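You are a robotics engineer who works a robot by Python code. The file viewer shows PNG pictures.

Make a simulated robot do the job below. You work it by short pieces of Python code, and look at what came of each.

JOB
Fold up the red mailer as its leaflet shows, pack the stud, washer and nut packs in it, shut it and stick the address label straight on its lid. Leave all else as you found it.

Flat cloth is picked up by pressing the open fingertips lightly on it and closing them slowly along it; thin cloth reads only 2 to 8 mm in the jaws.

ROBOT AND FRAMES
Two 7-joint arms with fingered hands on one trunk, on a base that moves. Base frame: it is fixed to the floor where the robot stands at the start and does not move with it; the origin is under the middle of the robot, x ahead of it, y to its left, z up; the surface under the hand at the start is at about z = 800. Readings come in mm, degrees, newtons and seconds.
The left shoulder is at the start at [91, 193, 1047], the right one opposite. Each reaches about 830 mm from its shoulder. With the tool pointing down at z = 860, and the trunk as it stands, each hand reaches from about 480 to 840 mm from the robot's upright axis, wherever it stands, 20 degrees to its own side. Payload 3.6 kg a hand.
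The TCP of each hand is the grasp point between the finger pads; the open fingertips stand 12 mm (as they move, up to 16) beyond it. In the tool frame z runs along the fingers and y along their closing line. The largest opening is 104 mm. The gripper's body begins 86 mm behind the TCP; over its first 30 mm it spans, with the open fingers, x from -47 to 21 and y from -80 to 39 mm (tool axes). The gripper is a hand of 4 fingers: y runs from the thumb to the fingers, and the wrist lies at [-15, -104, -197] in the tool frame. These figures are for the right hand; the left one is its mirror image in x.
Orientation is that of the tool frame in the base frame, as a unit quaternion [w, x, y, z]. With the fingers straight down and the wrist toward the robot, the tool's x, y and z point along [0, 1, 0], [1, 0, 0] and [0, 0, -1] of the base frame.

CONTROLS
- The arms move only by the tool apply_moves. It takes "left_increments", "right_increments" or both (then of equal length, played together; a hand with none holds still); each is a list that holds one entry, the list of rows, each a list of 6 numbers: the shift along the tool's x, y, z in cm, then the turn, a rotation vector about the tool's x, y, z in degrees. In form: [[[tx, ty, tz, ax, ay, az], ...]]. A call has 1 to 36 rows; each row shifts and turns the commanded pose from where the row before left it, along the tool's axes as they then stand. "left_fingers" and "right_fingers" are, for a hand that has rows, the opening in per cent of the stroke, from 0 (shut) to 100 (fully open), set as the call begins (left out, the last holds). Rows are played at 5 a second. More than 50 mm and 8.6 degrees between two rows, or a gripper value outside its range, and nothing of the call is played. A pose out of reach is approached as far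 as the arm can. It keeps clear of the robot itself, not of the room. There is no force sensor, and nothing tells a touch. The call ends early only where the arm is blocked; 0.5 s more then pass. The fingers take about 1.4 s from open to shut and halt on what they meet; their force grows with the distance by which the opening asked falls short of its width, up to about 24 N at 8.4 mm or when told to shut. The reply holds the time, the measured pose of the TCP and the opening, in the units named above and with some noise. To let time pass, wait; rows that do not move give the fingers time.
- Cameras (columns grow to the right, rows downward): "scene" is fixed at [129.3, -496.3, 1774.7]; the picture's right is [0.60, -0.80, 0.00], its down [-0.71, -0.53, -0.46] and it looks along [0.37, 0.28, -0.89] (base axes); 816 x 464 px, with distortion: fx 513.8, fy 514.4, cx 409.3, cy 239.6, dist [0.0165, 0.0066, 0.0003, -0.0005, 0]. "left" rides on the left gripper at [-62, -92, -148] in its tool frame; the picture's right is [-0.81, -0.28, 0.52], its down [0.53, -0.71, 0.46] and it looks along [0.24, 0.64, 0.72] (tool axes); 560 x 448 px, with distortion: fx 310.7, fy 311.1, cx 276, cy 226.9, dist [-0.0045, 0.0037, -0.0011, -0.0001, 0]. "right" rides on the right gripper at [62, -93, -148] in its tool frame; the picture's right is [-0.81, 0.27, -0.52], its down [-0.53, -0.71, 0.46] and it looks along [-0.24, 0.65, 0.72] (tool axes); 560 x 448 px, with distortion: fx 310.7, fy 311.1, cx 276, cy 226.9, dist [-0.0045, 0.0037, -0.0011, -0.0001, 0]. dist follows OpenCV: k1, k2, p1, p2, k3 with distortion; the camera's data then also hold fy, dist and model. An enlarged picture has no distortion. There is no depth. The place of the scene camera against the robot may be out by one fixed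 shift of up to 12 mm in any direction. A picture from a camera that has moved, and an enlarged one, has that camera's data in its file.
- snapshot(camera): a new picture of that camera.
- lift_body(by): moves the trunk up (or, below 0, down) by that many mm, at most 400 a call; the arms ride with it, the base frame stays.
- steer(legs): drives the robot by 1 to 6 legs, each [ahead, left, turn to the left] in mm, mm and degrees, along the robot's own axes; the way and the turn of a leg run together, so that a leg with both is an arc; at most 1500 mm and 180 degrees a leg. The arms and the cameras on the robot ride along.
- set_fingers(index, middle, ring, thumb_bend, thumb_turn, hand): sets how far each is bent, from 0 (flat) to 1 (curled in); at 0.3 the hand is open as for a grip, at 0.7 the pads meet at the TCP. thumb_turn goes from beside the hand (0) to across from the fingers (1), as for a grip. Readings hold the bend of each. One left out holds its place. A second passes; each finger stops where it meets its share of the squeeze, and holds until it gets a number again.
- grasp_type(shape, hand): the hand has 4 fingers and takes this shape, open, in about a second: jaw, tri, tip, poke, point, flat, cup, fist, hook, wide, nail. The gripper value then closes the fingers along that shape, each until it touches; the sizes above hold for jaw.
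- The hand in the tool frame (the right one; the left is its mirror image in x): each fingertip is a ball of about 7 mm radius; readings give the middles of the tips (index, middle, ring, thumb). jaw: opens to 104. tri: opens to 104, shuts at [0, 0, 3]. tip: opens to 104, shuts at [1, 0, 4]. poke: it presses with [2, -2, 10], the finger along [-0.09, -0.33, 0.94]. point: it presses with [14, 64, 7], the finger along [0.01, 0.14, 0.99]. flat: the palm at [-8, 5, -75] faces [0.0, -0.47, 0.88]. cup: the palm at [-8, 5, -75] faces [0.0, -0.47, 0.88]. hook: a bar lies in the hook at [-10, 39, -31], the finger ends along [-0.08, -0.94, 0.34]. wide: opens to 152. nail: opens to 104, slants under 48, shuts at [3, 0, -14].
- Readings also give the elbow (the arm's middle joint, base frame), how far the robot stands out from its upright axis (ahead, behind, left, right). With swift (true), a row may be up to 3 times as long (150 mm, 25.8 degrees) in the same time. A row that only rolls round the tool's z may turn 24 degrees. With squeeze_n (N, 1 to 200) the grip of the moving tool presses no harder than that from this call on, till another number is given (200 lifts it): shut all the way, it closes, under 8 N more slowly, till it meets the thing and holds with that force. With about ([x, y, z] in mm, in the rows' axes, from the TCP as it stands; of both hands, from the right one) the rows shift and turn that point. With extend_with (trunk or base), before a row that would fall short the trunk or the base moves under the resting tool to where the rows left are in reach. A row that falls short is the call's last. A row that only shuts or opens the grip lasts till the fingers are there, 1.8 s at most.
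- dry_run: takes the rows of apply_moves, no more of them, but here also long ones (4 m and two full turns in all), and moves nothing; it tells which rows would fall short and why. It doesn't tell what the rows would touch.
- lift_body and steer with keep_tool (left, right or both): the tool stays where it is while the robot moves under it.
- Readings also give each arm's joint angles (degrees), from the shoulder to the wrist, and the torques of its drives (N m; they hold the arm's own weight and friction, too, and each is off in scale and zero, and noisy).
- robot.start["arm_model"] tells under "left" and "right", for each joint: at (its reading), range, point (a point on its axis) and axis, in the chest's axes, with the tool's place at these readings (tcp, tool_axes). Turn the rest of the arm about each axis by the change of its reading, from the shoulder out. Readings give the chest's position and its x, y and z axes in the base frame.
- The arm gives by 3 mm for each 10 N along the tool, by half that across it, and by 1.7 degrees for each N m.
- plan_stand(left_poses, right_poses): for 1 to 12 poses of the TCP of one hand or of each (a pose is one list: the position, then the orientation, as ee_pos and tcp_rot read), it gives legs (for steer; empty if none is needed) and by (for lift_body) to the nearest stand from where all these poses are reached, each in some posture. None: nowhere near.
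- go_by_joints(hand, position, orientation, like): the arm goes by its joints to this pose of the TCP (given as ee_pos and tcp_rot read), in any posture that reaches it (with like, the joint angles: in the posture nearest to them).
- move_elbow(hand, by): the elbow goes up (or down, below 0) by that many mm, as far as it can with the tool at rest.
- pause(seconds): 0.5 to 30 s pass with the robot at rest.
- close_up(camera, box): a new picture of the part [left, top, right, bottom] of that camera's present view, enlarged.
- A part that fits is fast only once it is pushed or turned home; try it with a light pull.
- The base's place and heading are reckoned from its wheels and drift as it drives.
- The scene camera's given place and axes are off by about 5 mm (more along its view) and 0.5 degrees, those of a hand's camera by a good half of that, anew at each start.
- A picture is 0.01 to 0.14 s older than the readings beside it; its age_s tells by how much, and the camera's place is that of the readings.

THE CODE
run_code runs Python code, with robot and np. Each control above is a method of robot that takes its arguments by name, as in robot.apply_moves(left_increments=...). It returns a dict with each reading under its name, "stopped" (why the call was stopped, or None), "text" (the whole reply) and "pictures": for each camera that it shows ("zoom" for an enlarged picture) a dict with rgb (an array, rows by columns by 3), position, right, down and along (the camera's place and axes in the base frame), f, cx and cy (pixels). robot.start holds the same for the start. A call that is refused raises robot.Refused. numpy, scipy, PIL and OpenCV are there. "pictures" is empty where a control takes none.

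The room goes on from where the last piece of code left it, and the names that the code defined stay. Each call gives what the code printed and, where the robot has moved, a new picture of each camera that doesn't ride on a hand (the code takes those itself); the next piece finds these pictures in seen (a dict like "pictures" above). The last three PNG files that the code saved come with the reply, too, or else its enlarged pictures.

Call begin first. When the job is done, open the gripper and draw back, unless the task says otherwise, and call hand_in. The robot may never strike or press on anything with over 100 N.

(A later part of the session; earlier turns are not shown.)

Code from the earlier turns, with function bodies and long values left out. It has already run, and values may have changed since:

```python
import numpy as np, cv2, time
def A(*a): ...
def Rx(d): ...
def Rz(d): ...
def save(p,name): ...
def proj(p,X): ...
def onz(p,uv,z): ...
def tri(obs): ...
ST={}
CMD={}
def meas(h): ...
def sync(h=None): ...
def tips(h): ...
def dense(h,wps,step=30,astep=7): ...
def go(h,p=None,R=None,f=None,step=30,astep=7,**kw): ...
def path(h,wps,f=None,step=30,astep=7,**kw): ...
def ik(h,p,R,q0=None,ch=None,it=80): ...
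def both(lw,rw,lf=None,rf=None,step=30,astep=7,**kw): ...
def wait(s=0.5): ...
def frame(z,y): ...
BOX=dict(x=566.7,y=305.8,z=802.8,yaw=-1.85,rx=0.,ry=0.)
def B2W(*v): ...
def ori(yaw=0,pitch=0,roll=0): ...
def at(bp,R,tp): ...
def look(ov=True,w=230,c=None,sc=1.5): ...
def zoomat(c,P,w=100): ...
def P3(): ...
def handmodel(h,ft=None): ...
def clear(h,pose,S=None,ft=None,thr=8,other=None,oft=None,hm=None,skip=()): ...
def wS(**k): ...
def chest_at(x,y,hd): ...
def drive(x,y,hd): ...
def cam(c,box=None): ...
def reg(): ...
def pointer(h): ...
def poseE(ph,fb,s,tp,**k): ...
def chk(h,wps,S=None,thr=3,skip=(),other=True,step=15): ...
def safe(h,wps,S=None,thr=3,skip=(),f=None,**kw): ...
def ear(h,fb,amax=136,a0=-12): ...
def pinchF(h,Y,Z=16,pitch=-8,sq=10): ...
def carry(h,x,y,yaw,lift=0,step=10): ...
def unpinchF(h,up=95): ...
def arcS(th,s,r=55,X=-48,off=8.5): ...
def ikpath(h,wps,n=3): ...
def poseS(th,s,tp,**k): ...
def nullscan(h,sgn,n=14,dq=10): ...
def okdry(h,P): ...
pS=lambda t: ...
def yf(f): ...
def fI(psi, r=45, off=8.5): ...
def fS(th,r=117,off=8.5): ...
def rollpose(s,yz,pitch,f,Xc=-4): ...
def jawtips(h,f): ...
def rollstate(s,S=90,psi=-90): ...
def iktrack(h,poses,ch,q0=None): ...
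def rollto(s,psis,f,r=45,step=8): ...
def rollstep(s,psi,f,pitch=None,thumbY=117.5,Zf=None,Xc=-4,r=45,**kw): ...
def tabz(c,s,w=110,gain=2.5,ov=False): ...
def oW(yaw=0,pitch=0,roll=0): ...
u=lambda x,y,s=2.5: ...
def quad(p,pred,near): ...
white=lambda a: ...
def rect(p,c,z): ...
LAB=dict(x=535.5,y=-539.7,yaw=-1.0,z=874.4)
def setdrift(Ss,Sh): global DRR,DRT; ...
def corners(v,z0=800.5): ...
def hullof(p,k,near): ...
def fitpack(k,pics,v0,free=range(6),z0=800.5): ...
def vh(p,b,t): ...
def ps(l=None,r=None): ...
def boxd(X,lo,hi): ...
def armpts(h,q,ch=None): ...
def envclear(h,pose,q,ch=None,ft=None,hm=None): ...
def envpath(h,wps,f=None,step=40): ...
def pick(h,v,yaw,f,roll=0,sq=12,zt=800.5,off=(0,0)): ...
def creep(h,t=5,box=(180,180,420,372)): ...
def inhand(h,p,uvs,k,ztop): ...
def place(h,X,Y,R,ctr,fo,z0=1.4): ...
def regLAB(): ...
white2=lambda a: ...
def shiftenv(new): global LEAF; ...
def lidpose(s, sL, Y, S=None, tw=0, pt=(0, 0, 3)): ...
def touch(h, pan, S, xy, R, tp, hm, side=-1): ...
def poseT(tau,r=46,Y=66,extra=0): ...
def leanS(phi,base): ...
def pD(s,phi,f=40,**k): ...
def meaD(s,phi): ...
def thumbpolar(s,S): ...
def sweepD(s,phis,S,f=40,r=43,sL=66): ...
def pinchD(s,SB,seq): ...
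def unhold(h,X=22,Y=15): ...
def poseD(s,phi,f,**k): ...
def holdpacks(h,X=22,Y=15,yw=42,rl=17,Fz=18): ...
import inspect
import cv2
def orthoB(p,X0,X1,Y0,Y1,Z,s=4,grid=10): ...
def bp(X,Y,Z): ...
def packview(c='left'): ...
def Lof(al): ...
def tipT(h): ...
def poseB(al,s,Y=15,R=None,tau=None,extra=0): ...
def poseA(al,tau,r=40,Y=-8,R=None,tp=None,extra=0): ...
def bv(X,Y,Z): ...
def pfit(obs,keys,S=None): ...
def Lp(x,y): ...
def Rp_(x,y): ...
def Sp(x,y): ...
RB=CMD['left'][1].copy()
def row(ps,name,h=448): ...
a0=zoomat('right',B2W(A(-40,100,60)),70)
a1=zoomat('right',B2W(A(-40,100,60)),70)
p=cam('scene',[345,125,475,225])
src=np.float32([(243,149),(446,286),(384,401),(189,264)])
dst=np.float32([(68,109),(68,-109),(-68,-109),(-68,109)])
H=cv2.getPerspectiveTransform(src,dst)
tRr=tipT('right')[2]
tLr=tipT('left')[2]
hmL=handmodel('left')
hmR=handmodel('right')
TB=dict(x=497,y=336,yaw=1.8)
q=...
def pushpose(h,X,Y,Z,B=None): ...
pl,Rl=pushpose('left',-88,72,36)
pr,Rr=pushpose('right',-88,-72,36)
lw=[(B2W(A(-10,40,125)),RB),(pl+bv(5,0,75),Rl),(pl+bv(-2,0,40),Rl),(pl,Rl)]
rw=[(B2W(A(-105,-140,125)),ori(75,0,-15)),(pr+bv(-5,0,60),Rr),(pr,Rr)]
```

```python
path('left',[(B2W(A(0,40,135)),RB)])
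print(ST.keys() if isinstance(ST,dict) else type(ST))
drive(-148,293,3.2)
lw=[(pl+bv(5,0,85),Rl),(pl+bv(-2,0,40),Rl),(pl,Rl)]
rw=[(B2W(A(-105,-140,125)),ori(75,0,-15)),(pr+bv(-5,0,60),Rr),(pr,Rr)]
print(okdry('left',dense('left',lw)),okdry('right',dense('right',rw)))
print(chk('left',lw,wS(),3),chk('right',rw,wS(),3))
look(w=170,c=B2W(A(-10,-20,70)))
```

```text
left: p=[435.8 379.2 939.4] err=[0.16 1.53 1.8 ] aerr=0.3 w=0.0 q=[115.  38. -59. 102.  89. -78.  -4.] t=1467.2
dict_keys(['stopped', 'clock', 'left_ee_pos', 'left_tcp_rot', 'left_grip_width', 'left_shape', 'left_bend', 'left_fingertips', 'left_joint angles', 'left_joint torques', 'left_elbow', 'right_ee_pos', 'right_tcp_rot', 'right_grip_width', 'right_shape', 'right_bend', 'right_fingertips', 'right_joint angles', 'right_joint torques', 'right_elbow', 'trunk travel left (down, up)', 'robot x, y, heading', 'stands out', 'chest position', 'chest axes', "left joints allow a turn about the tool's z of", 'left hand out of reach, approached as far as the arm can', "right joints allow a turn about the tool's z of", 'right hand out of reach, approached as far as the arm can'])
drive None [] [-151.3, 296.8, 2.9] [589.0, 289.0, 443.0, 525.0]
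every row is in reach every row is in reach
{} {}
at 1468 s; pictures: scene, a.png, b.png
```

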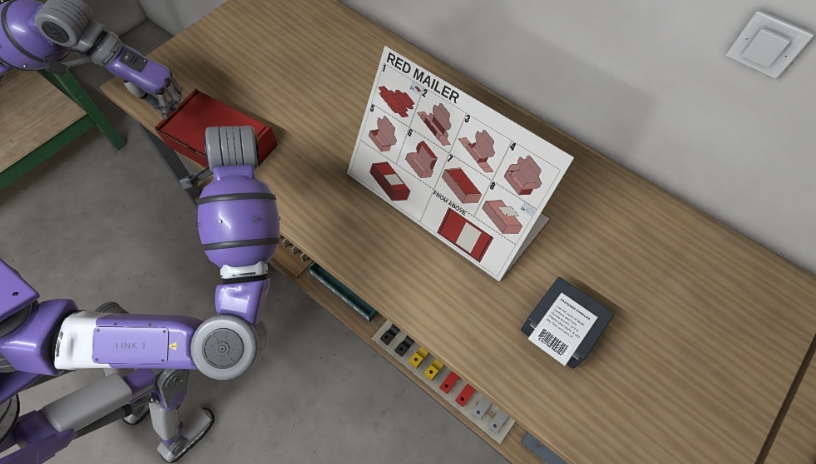

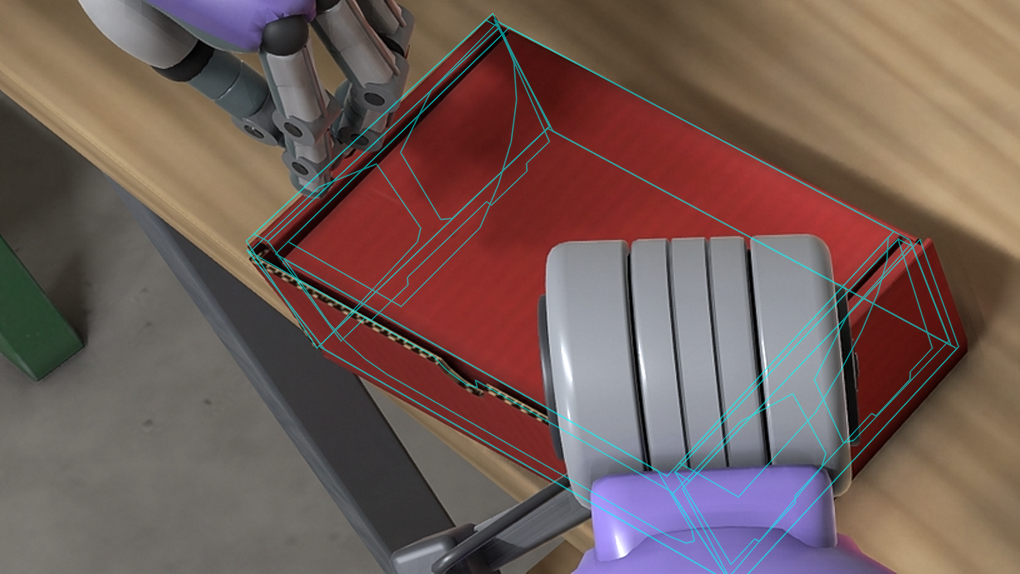

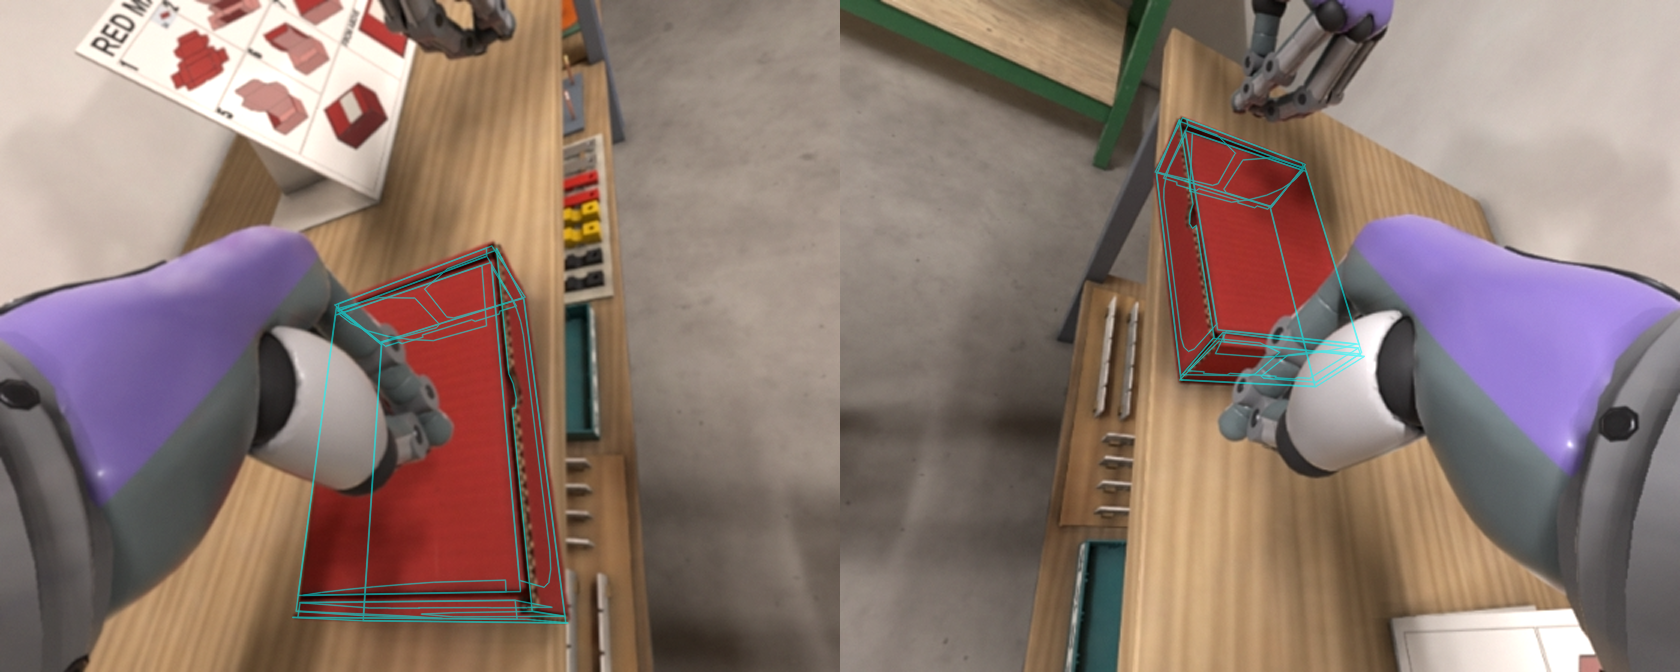

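```python
safe('left',lw,wS(),3); safe('right',rw,wS(),3)
def Bk(k): return dict(x=BOX['x']+(TB['x']-BOX['x'])*k,y=BOX['y']+(TB['y']-BOX['y'])*k,yaw=BOX['yaw']+(TB['yaw']-BOX['yaw'])*k)
ks=[0,0.25,0.5,0.75,1]
LW=[pushpose('left',-77,72,34,Bk(k)) for k in ks]; RW=[pushpose('right',-77,-72,34,Bk(k)) for k in ks]
both(LW,RW,step=5)
BOX.update(TB)
both([pushpose('left',-95,72,40),pushpose('left',-105,100,120)],[pushpose('right',-95,-72,40),pushpose('right',-105,-100,120)],step=15)
both([(B2W(A(-75,170,170)),ori(-55,0,0))],[(B2W(A(-75,-190,170)),ori(55,0,0))])
look(w=170,c=B2W(A(-10,-20,70)))
```

```text
left: p=[321.4 392.5 825.9] err=[ 1.23 -0.69 -1.44] aerr=0.2 w=0.0 q=[ 97.  53. -66. 132.  58. -62. -11.] t=1470.8
right: p=[341.6 249.2 826.3] err=[-0.03  0.52 -0.47] aerr=0.1 w=0.0 q=[ 93.  52. -59. 125.  72. -61. -33.] t=1473.3
left: p=[395.5 407.2 825.8] err=[1.47 1.36 0.46] aerr=0.2 w=0.0 q=[100.  49. -65. 112.  74. -57. -36.] t=1477.5
right: p=[396.4 260.7 824.2] err=[-1.27  0.91 -0.57] aerr=0.1 w=0.0 q=[ 95.  44. -60. 114.  67. -62. -30.] t=1477.5
left: p=[367.5 433.1 910.7] err=[ 2.34  0.16 -0.64] aerr=0.2 w=0.0 q=[108.  55. -59. 119.  85. -65. -34.] t=1479.6
right: p=[370.2 230.5 909.8] err=[-0.36 -0.42 -0.97] aerr=0.2 w=0.0 q=[104.  50. -54. 121.  79. -70. -27.] t=1479.6
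left: p=[417.3 503.3 973.6] err=[ 0.6  -0.26  1.  ] aerr=0.2 w=0.0 q=[121.  49. -59.  90.  96. -81. -15.] t=1481.3
right: p=[424.6 143.8 970.8] err=[-3.41  0.06 -1.8 ] aerr=0.5 w=0.0 q=[114.  48. -50.  93.  92. -86. -12.] t=1481.3
at 1481 s; pictures: scene, a.png, b.png
```

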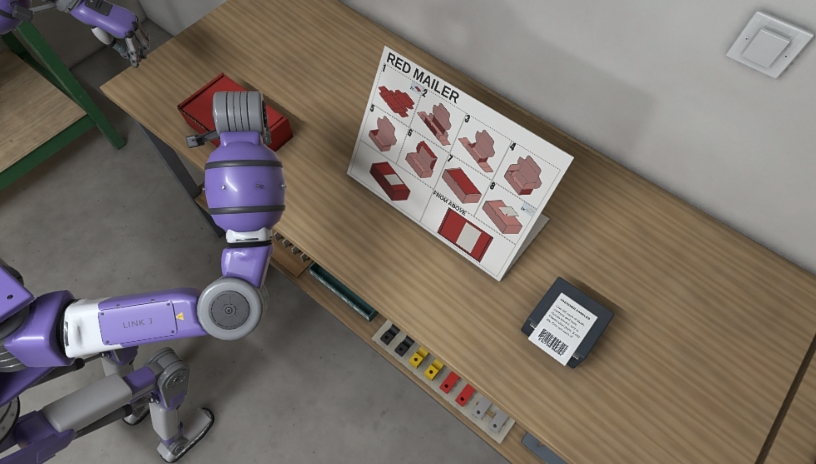

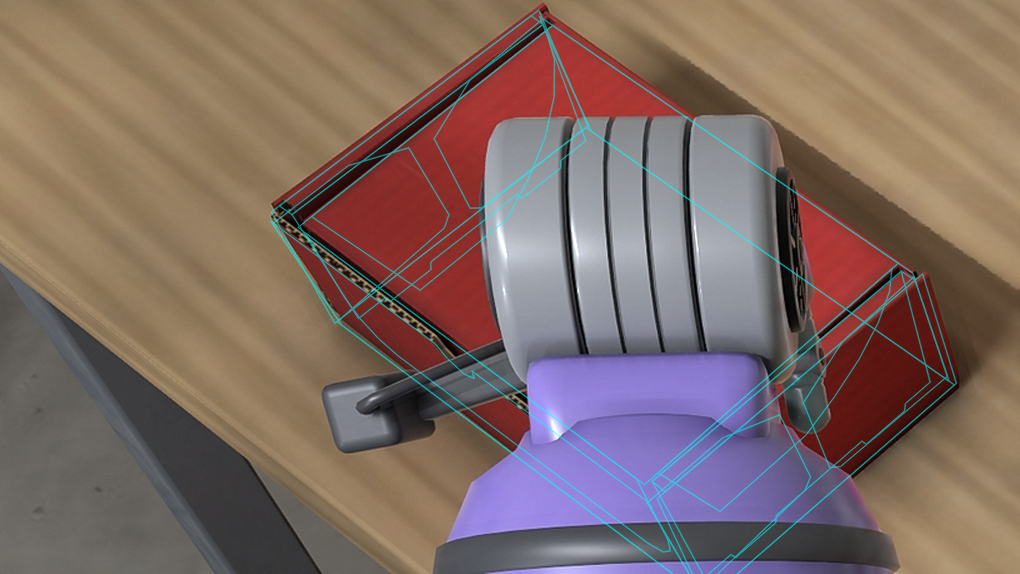

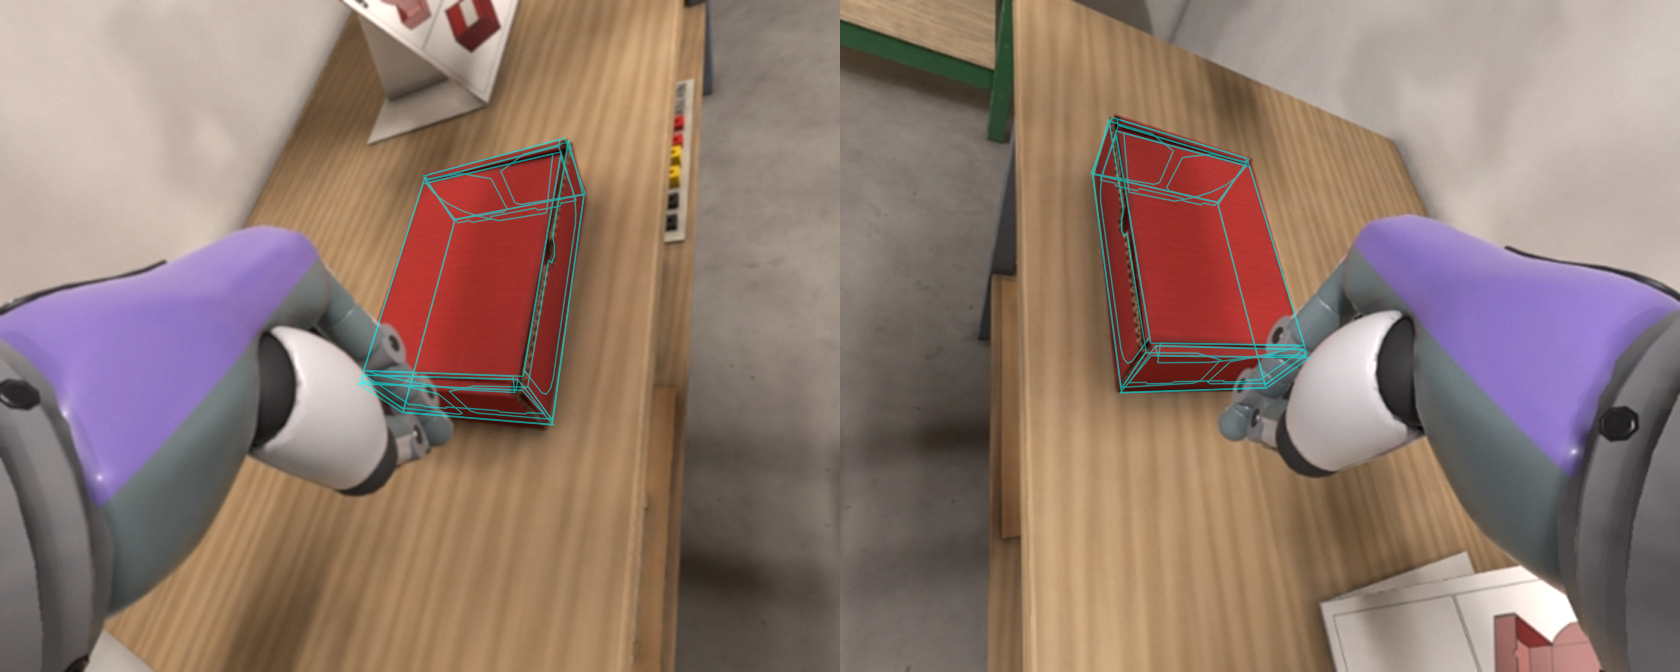

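```python
BOX.update(x=498,y=337.5,yaw=1.8)
p=cam('scene',[500,265,640,375]); save(p,'d.png')
pl=cam('scene',[430,200,502,272]); save(pl,'e.png')
for h in ('left','right'):
    print(h,[(j['range']) for j in robot.start['arm_model'][h]['joints']] if 'joints' in robot.start['arm_model'][h] else robot.start['arm_model'][h].keys())
print(LAB)
```

```text
left dict_keys(['at', 'range', 'point', 'axis', 'slides', 'tcp', 'tool_axes'])
right dict_keys(['at', 'range', 'point', 'axis', 'slides', 'tcp', 'tool_axes'])
{'x': np.float64(539.82421875), 'y': np.float64(-531.3790893554688), 'yaw': np.float64(-0.02695465087890625), 'z': 874.4}
at 1481 s; pictures: d.png, e.png
```

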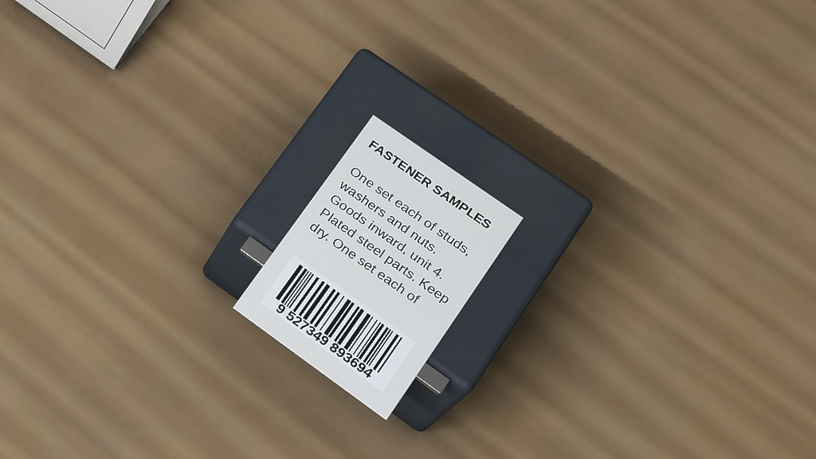

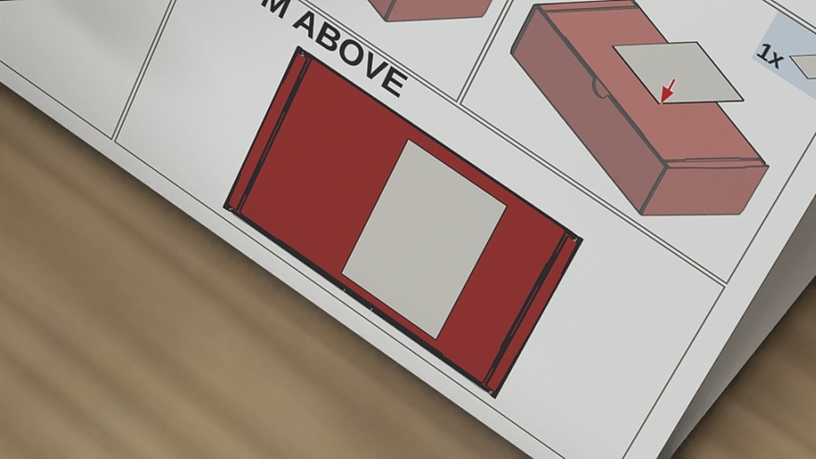

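```python
src=np.float32([(299,46),(583,239),(495,398),(223,208)]); dst=np.float32([(68.3,109.6),(68.3,-109.6),(-68.3,-109.6),(-68.3,109.6)])
H=cv2.getPerspectiveTransform(src,dst)
q=cv2.perspectiveTransform(np.float32([[(408,139),(506,206),(436,340),(341,273)]]),H)[0]; print(q,q.mean(0))
for h in ('left','right'): print(h,robot.start['arm_model'][h]['range'])
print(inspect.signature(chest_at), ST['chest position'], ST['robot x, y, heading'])
def levelR(yaw,p,up=1,roll=0):
    z=A(np.cos(np.radians(p)),0,-np.sin(np.radians(p))); y=up*A(np.sin(np.radians(p)),0,np.cos(np.radians(p)))
    return Rz(yaw)@Rx(roll)@frame(z,y)
print(levelR(0,10), oW(0,-80,0))
for h in ('right','left'):
  s=-1 if h=='right' else 1
  for up in (1,-1):
    for dx in (560,620,680,740):
        for dy in (60,160,260):
            ch=None
            base=ST['robot x, y, heading']; 
            p=A(base[0]+dx,base[1]+s*dy,876)
            R=levelR(3,10,up)
            best=None
            for q0 in (None,[90,40,-60,110,0,-50,0],[70,20,-70,110,-60,-50,60],[60,20,-70,100,60,0,0],[60,20,-70,100,-120,0,-60],[60,20,-70,100,120,0,60]):
                r=ik(h,p,R,q0=None if q0 is None else np.array(q0,float))
                if r[1]<1 and r[2]<0.5: best=r; break
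            print(h,up,dx,dy,None if best is None else np.round(best[0]))
```

```text
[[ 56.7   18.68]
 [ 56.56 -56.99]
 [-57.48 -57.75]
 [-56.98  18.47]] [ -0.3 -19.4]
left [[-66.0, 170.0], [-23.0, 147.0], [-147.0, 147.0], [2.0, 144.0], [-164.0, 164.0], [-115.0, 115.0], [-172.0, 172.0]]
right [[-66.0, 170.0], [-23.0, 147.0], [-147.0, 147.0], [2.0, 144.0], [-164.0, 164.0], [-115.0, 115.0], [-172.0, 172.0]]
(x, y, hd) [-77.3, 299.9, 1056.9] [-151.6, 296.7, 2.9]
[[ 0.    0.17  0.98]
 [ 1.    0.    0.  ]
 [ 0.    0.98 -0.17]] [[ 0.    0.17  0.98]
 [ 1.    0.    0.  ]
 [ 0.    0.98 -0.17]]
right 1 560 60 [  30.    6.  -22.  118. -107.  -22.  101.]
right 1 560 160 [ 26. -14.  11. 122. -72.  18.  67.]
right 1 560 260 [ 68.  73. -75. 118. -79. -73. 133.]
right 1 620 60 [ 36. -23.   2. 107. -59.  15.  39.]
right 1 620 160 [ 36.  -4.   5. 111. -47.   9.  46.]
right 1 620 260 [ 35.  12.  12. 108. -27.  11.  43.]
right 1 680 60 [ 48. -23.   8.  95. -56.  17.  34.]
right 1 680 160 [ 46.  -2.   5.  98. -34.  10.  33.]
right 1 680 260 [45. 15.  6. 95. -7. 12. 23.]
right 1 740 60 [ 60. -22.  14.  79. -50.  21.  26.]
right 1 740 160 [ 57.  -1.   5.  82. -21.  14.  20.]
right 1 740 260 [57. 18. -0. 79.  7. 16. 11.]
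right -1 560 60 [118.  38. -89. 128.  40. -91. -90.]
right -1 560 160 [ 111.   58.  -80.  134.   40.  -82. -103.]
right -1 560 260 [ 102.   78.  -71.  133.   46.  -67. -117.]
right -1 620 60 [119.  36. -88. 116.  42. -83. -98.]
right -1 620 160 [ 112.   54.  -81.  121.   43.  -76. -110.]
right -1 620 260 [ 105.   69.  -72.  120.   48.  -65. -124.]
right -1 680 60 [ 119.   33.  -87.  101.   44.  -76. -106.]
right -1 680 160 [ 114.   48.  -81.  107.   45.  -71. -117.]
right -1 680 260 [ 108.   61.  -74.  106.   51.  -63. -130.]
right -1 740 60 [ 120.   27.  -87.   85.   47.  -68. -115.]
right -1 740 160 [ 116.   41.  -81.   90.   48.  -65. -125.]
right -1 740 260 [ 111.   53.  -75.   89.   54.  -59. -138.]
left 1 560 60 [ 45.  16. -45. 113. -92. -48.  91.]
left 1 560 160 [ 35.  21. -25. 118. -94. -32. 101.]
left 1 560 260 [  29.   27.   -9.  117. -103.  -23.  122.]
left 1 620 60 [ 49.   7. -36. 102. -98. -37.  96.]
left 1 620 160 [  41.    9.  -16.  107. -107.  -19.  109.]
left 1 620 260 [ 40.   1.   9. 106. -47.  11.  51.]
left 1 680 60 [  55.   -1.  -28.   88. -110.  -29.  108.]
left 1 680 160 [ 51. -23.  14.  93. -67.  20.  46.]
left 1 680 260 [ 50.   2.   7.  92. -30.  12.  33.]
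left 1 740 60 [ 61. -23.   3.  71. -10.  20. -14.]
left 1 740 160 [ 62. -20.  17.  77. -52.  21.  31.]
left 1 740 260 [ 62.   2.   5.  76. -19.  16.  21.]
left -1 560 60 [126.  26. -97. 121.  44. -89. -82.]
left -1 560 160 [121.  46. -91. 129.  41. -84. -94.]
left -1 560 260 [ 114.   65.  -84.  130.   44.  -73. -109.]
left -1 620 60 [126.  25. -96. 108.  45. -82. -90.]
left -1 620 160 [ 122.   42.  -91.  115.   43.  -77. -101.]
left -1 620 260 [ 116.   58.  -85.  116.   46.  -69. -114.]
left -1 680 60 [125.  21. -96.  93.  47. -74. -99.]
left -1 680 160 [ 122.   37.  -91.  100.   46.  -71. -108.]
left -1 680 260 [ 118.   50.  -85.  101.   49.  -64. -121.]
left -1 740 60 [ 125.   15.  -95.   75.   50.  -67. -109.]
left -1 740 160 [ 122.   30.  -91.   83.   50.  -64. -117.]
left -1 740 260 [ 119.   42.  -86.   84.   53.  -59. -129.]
at 1481 s; pictures: none, as the robot has not moved
```

```python
def levelR(yaw,p,phi=90):
    # fingers forward, pitched down by p; phi=0: y to the left, phi=90: y down (palm up)
    z=A(np.cos(np.radians(p)),0,-np.sin(np.radians(p))); dn=-A(np.sin(np.radians(p)),0,np.cos(np.radians(p)))
    y=np.cos(np.radians(phi))*A(0,1,0)+np.sin(np.radians(phi))*dn
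    return Rz(yaw)@frame(z,y)
wps=[(A(430,130,985),oW(85,0,0)),(A(440,130,985),levelR(3,60,10)),(A(455,130,980),levelR(3,30,45)),(A(465,130,975),levelR(3,15,90))]
print(okdry('right',dense('right',wps)))
print(ikpath('right',wps))
print(envpath('right',wps,0))
```

```text
every row is in reach
[115.  46. -49.  87.  96. -89. -23.] 0 0 elbow [ 189.  -91. 1023.] wrist [ 400.   37. 1174.]
[117.  44. -49.  81. 100. -94. -34.] 0 0 elbow [ 197.  -81. 1027.] wrist [ 418.   30. 1178.]
[118.  42. -49.  75. 103. -99. -45.] 0 0 elbow [ 206.  -69. 1033.] wrist [ 436.   25. 1182.]
[116.  44. -47.  81. 101. -95. -52.] 0 0 elbow [ 197.  -81. 1027.] wrist [ 415.   28. 1183.]
[114.  47. -46.  88.  99. -91. -60.] 0 0 elbow [ 187.  -93. 1019.] wrist [ 395.   28. 1180.]
[111.  50. -44.  94.  98. -86. -68.] 0 0 elbow [ 175. -106. 1011.] wrist [ 375.   26. 1172.]
[111.  50. -45.  98.  93. -86. -78.] 0 0 elbow [ 172. -108. 1010.] wrist [ 361.   41. 1171.]
[110.  52. -46. 103.  88. -84. -89.] 0 0 elbow [ 167. -114. 1008.] wrist [ 346.   53. 1164.]
[ 108.   54.  -47.  108.   83.  -81. -100.] 0 0 elbow [ 158. -121. 1005.] wrist [ 330.   60. 1152.]
[ 112.   52.  -51.  111.   76.  -86. -107.] 0 0 elbow [ 168. -113. 1012.] wrist [ 323.   88. 1151.]
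[ 114.   51.  -56.  114.   68.  -90. -114.] 0 0 elbow [ 174. -107. 1018.] wrist [ 313.  114. 1143.]
[ 116.   50.  -62.  117.   60.  -93. -121.] 0 0 elbow [ 178. -103. 1021.] wrist [ 301.  137. 1127.]
None
right 17 {'leaf': (178, 'index3', 16), 'disp': (443, 'arm7', 10), 'wall': (486, 'wrist', 2), 'other': (279, '', 8)}
178
at 1481 s; pictures: scene
```

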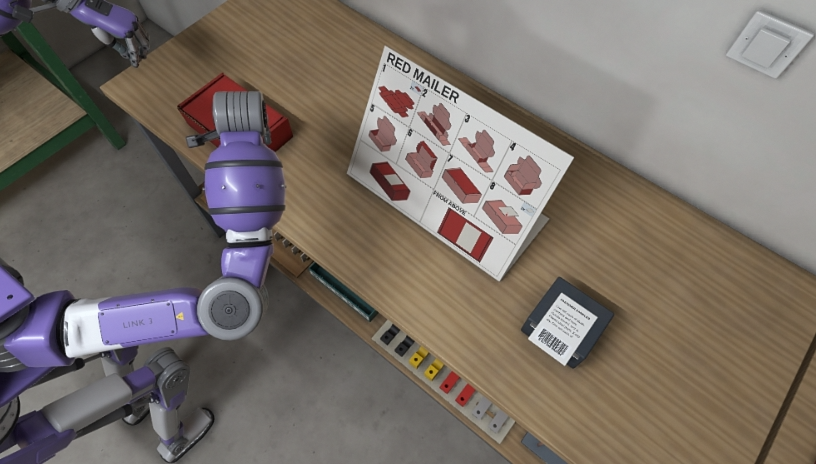

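```python
wps[-1]=(A(450,130,985),levelR(3,15,90))
path('right',wps)
go('left',A(410,480,1000),oW(-55,0,0))
drive(-175,-375,0)
print(meas('left')[0],meas('right')[0])
r=regLAB(); print(r)
```

```text
right: p=[449.5 130.  983.9] err=[-0.5  0.  -1.1] aerr=0.3 w=0.0 q=[ 116.   51.  -60.  121.   61.  -95. -120.] t=1486.6
left: p=[411.4 478.7 998.8] err=[ 1.4 -1.3 -1.2] aerr=0.2 w=0.0 q=[123.  46. -59.  90.  97. -84. -13.] t=1487.5
drive None [] [-181.1, -381.1, 0.3] [627.0, 288.0, 478.0, 491.0]
[ 392.6 -223.   999.4] [ 414.7 -572.3  985.9]
left [ 536.2 -519.2  115.5   77.4    0.6]
right [ 534.4 -524.9  115.5   88.7    0.8]
[ 536.22 -519.24  115.48   77.36    0.63]
at 1494 s; pictures: scene, 2476_zoom.png, 2479_zoom.png
```

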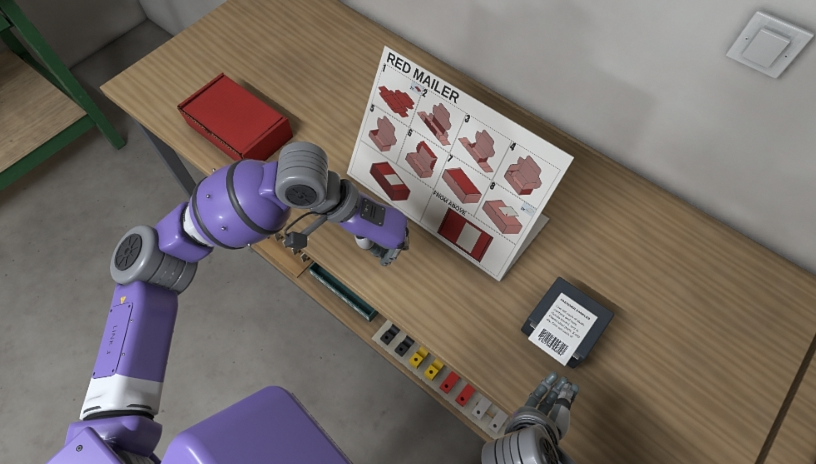

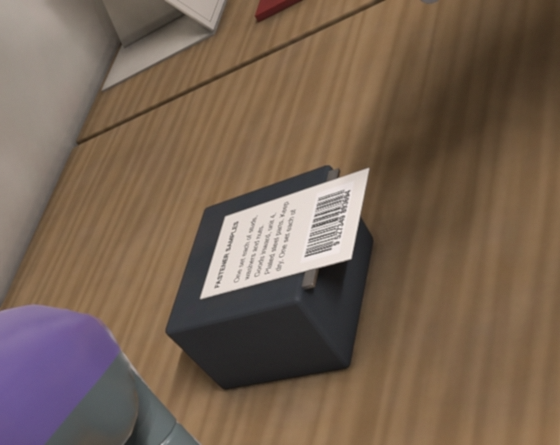

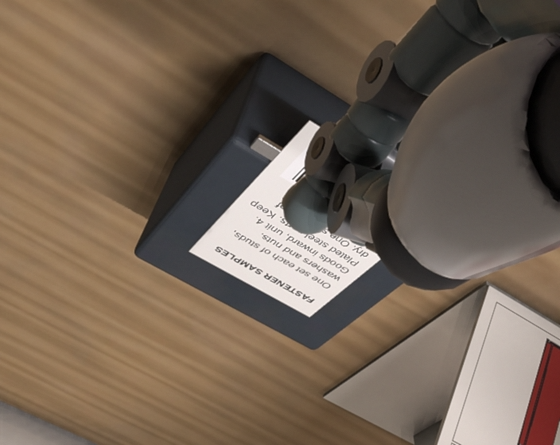

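```python
shiftenv(r); print(LAB)
def camof(h,p,R):
    s=-1 if h=='left' else 1
    c=p+R@A(62*s,-92.5,-148)
    right=R@(A(-0.81,-0.28,0.52) if h=='left' else A(-0.81,0.27,-0.52)); down=R@(A(0.53,-0.71,0.46) if h=='left' else A(-0.53,-0.71,0.46)); al=R@A(-0.24*s,0.645,0.72)
    return c,right,down,al
def pxof(h,p,R,W):
    c,r_,d_,a_=camof(h,p,R); v=W-c
    return np.round([276+310.7*(v@r_)/(v@a_),227+311*(v@d_)/(v@a_)]),np.round(c),round(np.degrees(np.arcsin(-v[2]/np.linalg.norm(v)))),round(np.linalg.norm(v))
E=A(479,-520,874.4)
for p,o in [((450,-350,900),(-70,-20,0)),((470,-370,880),(-75,-35,0)),((480,-380,860),(-75,-45,0)),((490,-380,860),(-70,-50,0)),((490,-370,870),(-60,-45,0))]:
    p=A(*p); R=oW(*o); q=ik('left',p,R)
    print(p,o,pxof('left',p,R,E),np.round(q[0]),np.round(q[1:],1),envclear('left',(p,R),q[0]))
```

```text
{'x': np.float64(536.2235107421875), 'y': np.float64(-519.2401733398438), 'yaw': np.float64(0.6291903257369995), 'z': 874.4}
[ 450. -350.  900.] (-70, -20, 0) (array([301., 180.]), array([ 345., -242., 1007.]), 23, 336) [106.  33. -57.  80.  99. -59. -35.] [0. 0.] {'leaf': (123, 'ring3'), 'disp': (125, 'middle2'), 'wall': (489, 'palm')}
[ 470. -370.  880.] (-75, -35, 0) (array([314., 204.]), array([ 369., -231.,  948.]), 13, 318) [ 97.  27. -49.  69. 113. -56. -59.] [0. 0.] {'leaf': (96, 'ring3'), 'disp': (99, 'middle2'), 'wall': (473, 'ring1')}
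[ 480. -380.  860.] (-75, -45, 0) (array([323., 206.]), array([ 376., -232.,  899.]), 5, 307) [ 91.  23. -43.  63. 121. -56. -73.] [0.2 0. ] {'leaf': (80, 'ring3'), 'disp': (88, 'middle2'), 'wall': (465, 'ring1')}
[ 490. -380.  860.] (-70, -50, 0) (array([349., 205.]), array([ 373., -239.,  884.]), 2, 301) [ 87.  23. -39.  65. 122. -50. -75.] [0. 0.] {'leaf': (72, 'ring3'), 'disp': (89, 'middle2'), 'wall': (457, 'ring1')}
[ 490. -370.  870.] (-60, -45, 0) (array([373., 188.]), array([ 351., -254.,  909.]), 7, 297) [ 87.  30. -46.  79. 109. -35. -54.] [0. 0.] {'leaf': (76, 'ring3'), 'disp': (98, 'index3'), 'wall': (458, 'ring1')}
at 1494 s; pictures: none, as the robot has not moved
```

```python
lw=[(A(430,-300,960),oW(-62,-15,0)),(A(468,-365,888),oW(-70,-35,0))]
RP=levelR(0.6,3,90)
rw=[(A(420,-545,930),levelR(0.6,8,90)),(A(435,-524,874),RP)]
print(envpath('left',lw,0),envpath('right',rw,45))
print(okdry('left',dense('left',lw)),okdry('right',dense('right',rw)))
path('left',lw); path('right',rw,f=45); wait(1.0)
print(tipT('right'))
a=zoomat('left',A(480,-520,874),90); b=zoomat('right',A(490,-520,874),130); c=zoomat('scene',A(480,-520,874),90)
row([a,b,c],'c.png')
```

```text
left 6 {'leaf': (101, 'ring3', 5), 'disp': (103, 'middle2', 5), 'wall': (473, 'ring1', 5), 'other': (172, '', 5)}
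right 4 {'leaf': (192, 'ring3', 3), 'disp': (41, 'middle3', 2), 'wall': (536, 'thumb2', 3), 'other': (243, '', 3)}
101 41
every row is in reach every row is in reach
left: p=[ 468.3 -363.9  889.4] err=[0.3 1.1 1.4] aerr=0.3 w=0.0 q=[ 95.  30. -48.  77. 107. -51. -50.] t=1496.3
right: p=[ 432.8 -523.7  873.2] err=[-2.2  0.3 -0.8] aerr=0.3 w=45.2 q=[ 100.   46.  -72.  123.   27.  -82. -108.] t=1498.0
[[  5.9  30.1   4.8]
 [-11.8  30.2   3.8]
 [-27.   30.8   0. ]
 [ -0.2 -30.8   2.7]]
at 1499 s; pictures: scene, c.png
```

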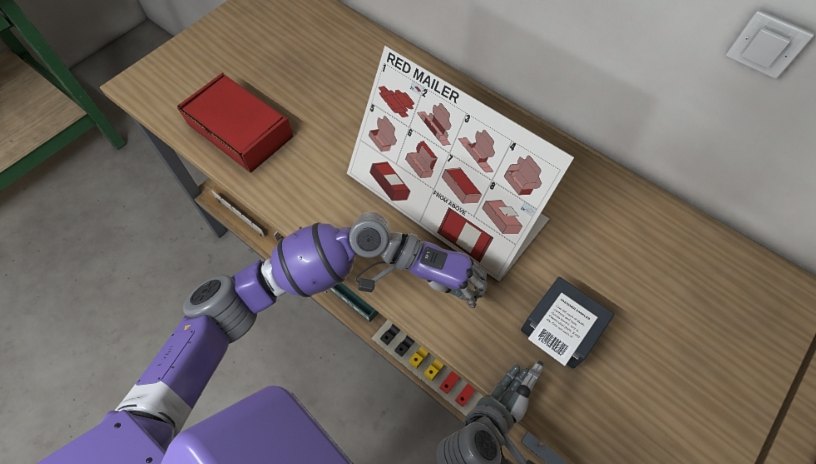

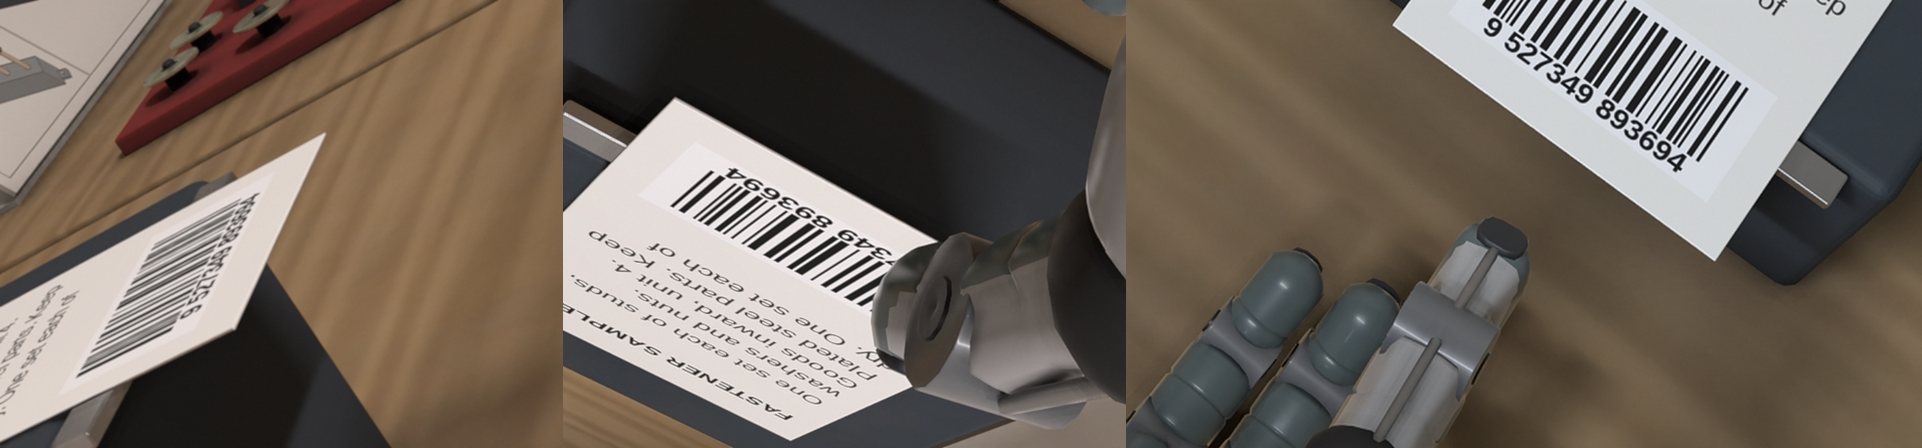

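```python
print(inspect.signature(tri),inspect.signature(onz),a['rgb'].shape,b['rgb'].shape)
def ray(p,uv):
    d=np.array(p['along'])+np.array(p['right'])*(uv[0]-p['cx'])/p['f']+np.array(p['down'])*(uv[1]-p['cy'])/p['f']
    return np.array(p['position'],float),d/np.linalg.norm(d)
def tri2(obs):
    M=np.zeros((3,3)); v=np.zeros(3); rs=[ray(p,uv) for p,uv in obs]
    for o,d in rs: Q=np.eye(3)-np.outer(d,d); M+=Q; v+=Q@o
    X=np.linalg.solve(M,v); return X,[round(float(np.linalg.norm(np.cross(X-o,d))),1) for o,d in rs]
def atz(p,uv,z):
    o,d=ray(p,uv); return o+d*(z-o[2])/d[2]
k=a['rgb'].shape[0]/448
print(tri2([(a,(325*k,133*k)),(b,(112*k,98*k))]))
a=zoomat('left',A(510,-520,874),170); b=zoomat('right',A(515,-540,874),210)
row([a,b],'c.png',h=672)
```

```text
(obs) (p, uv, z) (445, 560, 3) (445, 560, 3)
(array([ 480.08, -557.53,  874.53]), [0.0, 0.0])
at 1499 s; pictures: c.png
```

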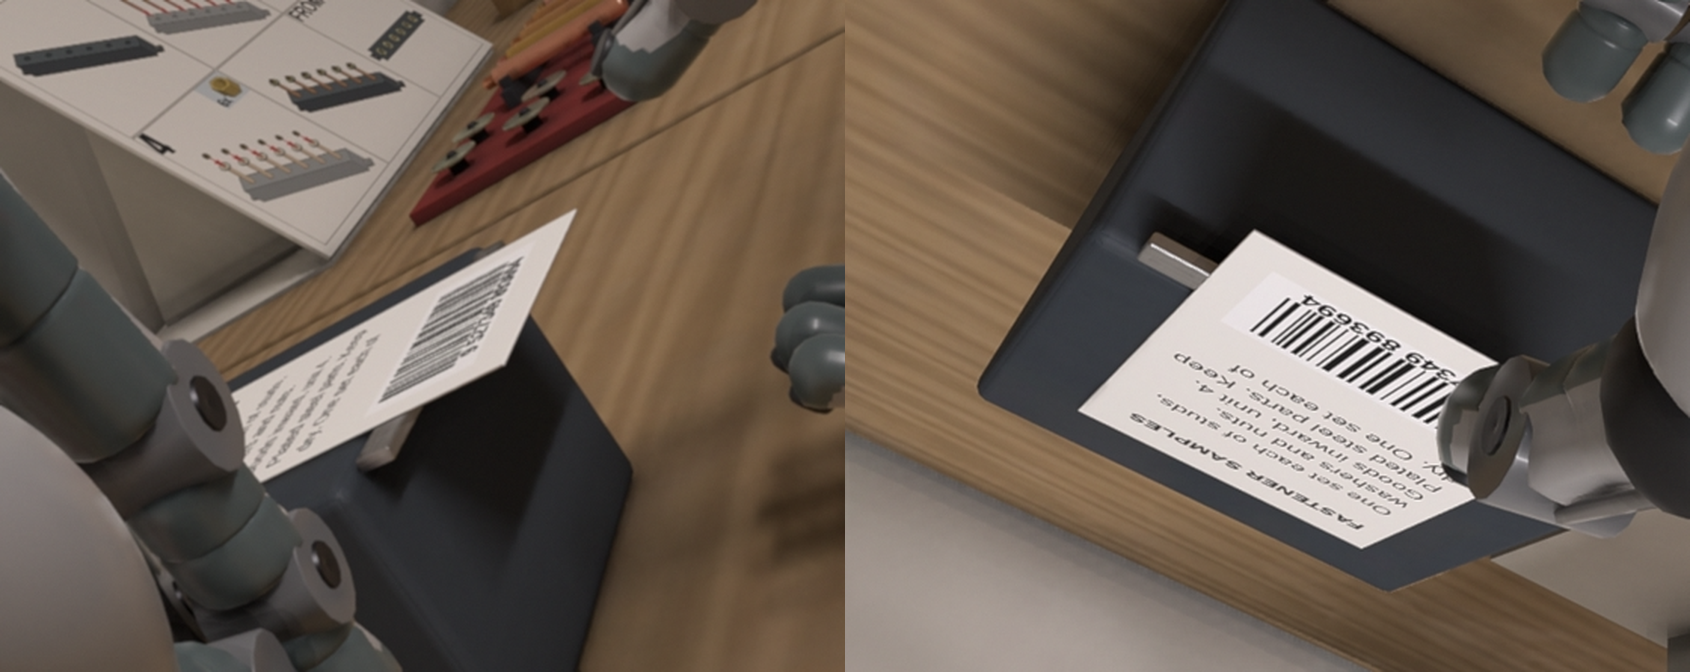

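```python
k=445/672
print('NR',tri2([(a,(575*k,210*k)),(b,((1255-845)*k,230*k))]))
print('NL',atz(a,(506*k,365*k),874.5))
print('FR',atz(b,((1079-845)*k,411*k),874.5),'FL',atz(b,((1363-845)*k,548*k),874.5))
print('bar R',atz(b,((1149-845)*k,244*k),873.5),tri2([(a,(500*k,241*k)),(b,((1149-845)*k,244*k))]),'bar L',atz(a,(388*k,450*k),873.5))
for t in tips('right'): print(np.round(t,1), np.round(np.asarray(proj(a,np.array(t)[None]))[0][:2]/k), np.round(np.asarray(proj(b,np.array(t)[None]))[0][:2]/k+[845,0]))
```

```text
NR (array([ 480.23, -557.48,  874.42]), [0.1, 0.1])
NL [ 478.04 -480.79  874.5 ]
FR [ 597.49 -555.67  874.5 ] FL [ 595.41 -478.42  874.5 ]
bar R [ 505.64 -569.26  873.5 ] (array([ 505.01, -569.3 ,  873.55]), [0.2, 0.2]) bar L [ 502.26 -468.89  873.5 ]
[ 436.1 -529.6  843.2] [819. 292.] [1575.   64.]
[ 434.8 -511.9  843.2] [819. 329.] [1662.  116.]
[ 430.8 -496.8  842.9] [836. 359.] [1746.  150.]
[ 437.1 -523.8  904.1] [652.  48.] [1495.  419.]
at 1499 s; pictures: none, as the robot has not moved
```

```python
tgt=A(485.5,-520,874.4)
path('right',[(A(460,-521,874.6),RP),(tgt+A(0.5,0,0.3),RP)],f=28,step=8); wait(0.6)
e=tgt-meas('right')[0]; print(e)
if np.linalg.norm(e)>1.2:
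    go('right',CMD['right'][0]+e*0.9,RP); wait(0.3)
print(meas('right')[0], np.round(tips('right'),1))
a=zoomat('left',A(490,-520,874),110); b=zoomat('right',A(500,-535,874),210)
row([a,b],'c.png',h=672)
```

```text
right: p=[ 484.8 -519.7  874.5] err=[-1.2  0.3 -0.2] aerr=0.4 w=28.5 q=[ 102.   41.  -71.  111.   29.  -77. -113.] t=1500.9
[ 0.9 -0.2 -0.2]
[ 484.6 -519.8  874.6] [[ 487.6 -525.4  853.5]
 [ 486.8 -508.7  853.8]
 [ 482.5 -493.4  853.6]
 [ 489.  -520.   896.2]]
at 1502 s; pictures: scene, c.png
```

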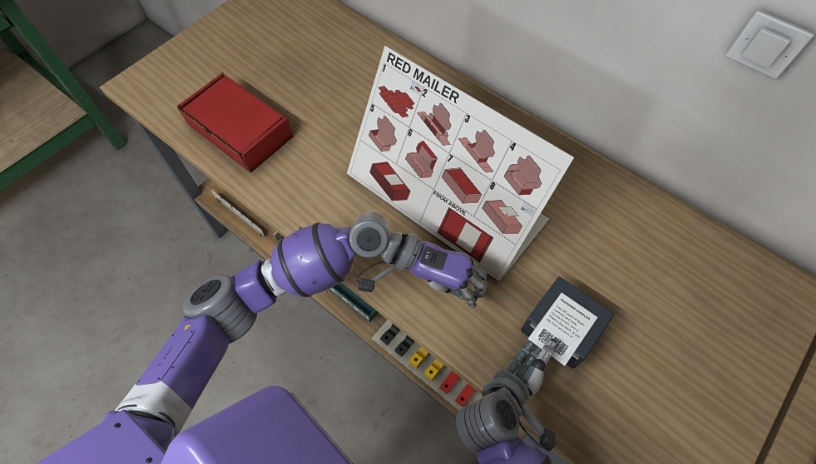

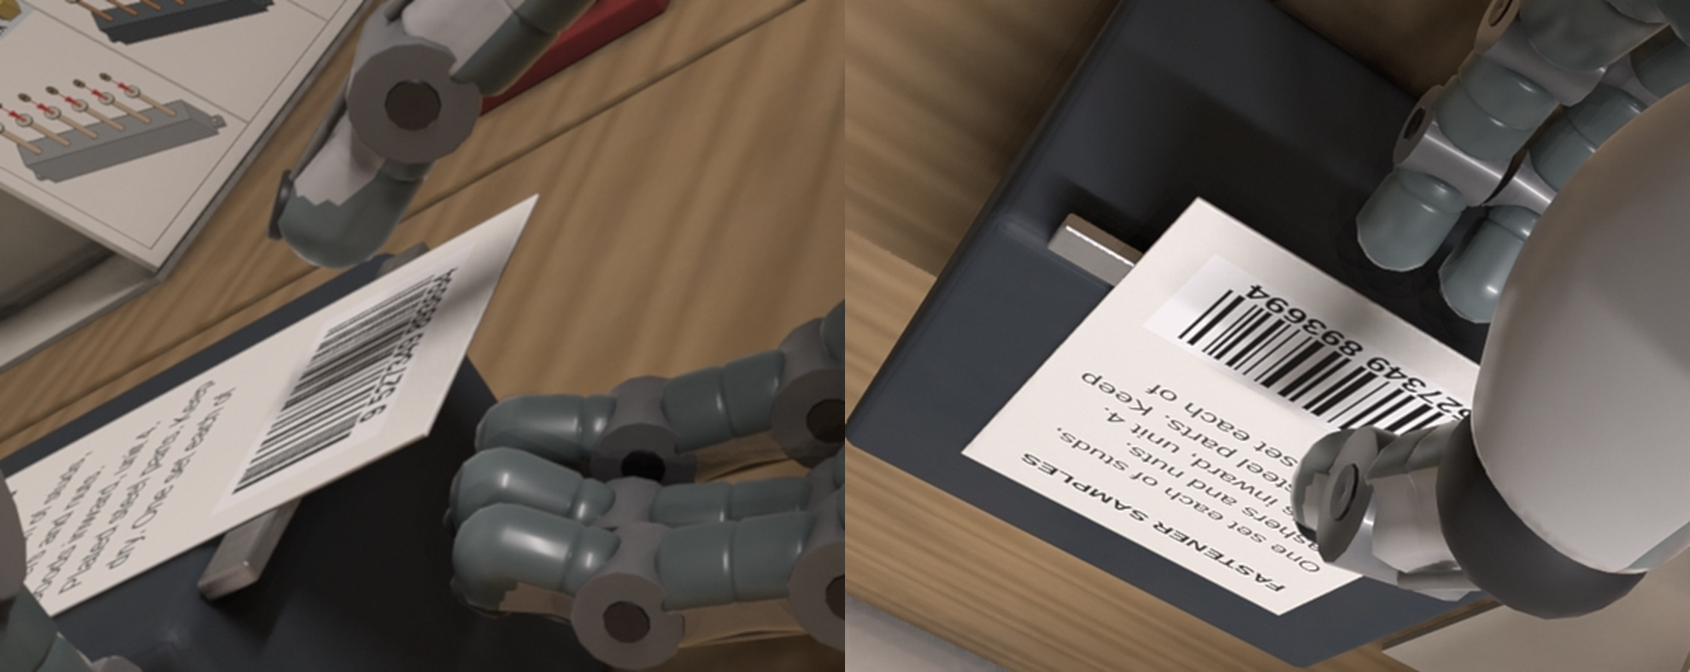

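```python
go('right',CMD['right'][0]+A(2.2,0,0),RP)
z6=[[[0]*6]*2]
r=robot.apply_moves(right_increments=z6,right_fingers=10,squeeze_n=7); 
r=robot.apply_moves(right_increments=[[[0]*6]*6],right_fingers=0,squeeze_n=7)
wait(0.8)
print(meas('right')[0],ST['right_grip_width'], np.round(tipT('right'),1))
a=zoomat('left',A(500,-520,874),130); b=zoomat('right',A(500,-535,874),210)
row([a,b],'c.png',h=672)
```

```text
right: p=[ 487.5 -520.5  875.4] err=[-0.7 -0.5  0.7] aerr=0.4 w=28.5 q=[ 102.   41.  -71.  110.   29.  -77. -113.] t=1502.0
[ 487.2 -520.4  875.9] 0.1 [[  6.3   5.2   4.2]
 [-10.4   4.9   3.3]
 [-28.5   3.8   1.2]
 [  0.2  -5.9   3.4]]
at 1506 s; pictures: scene, c.png
```

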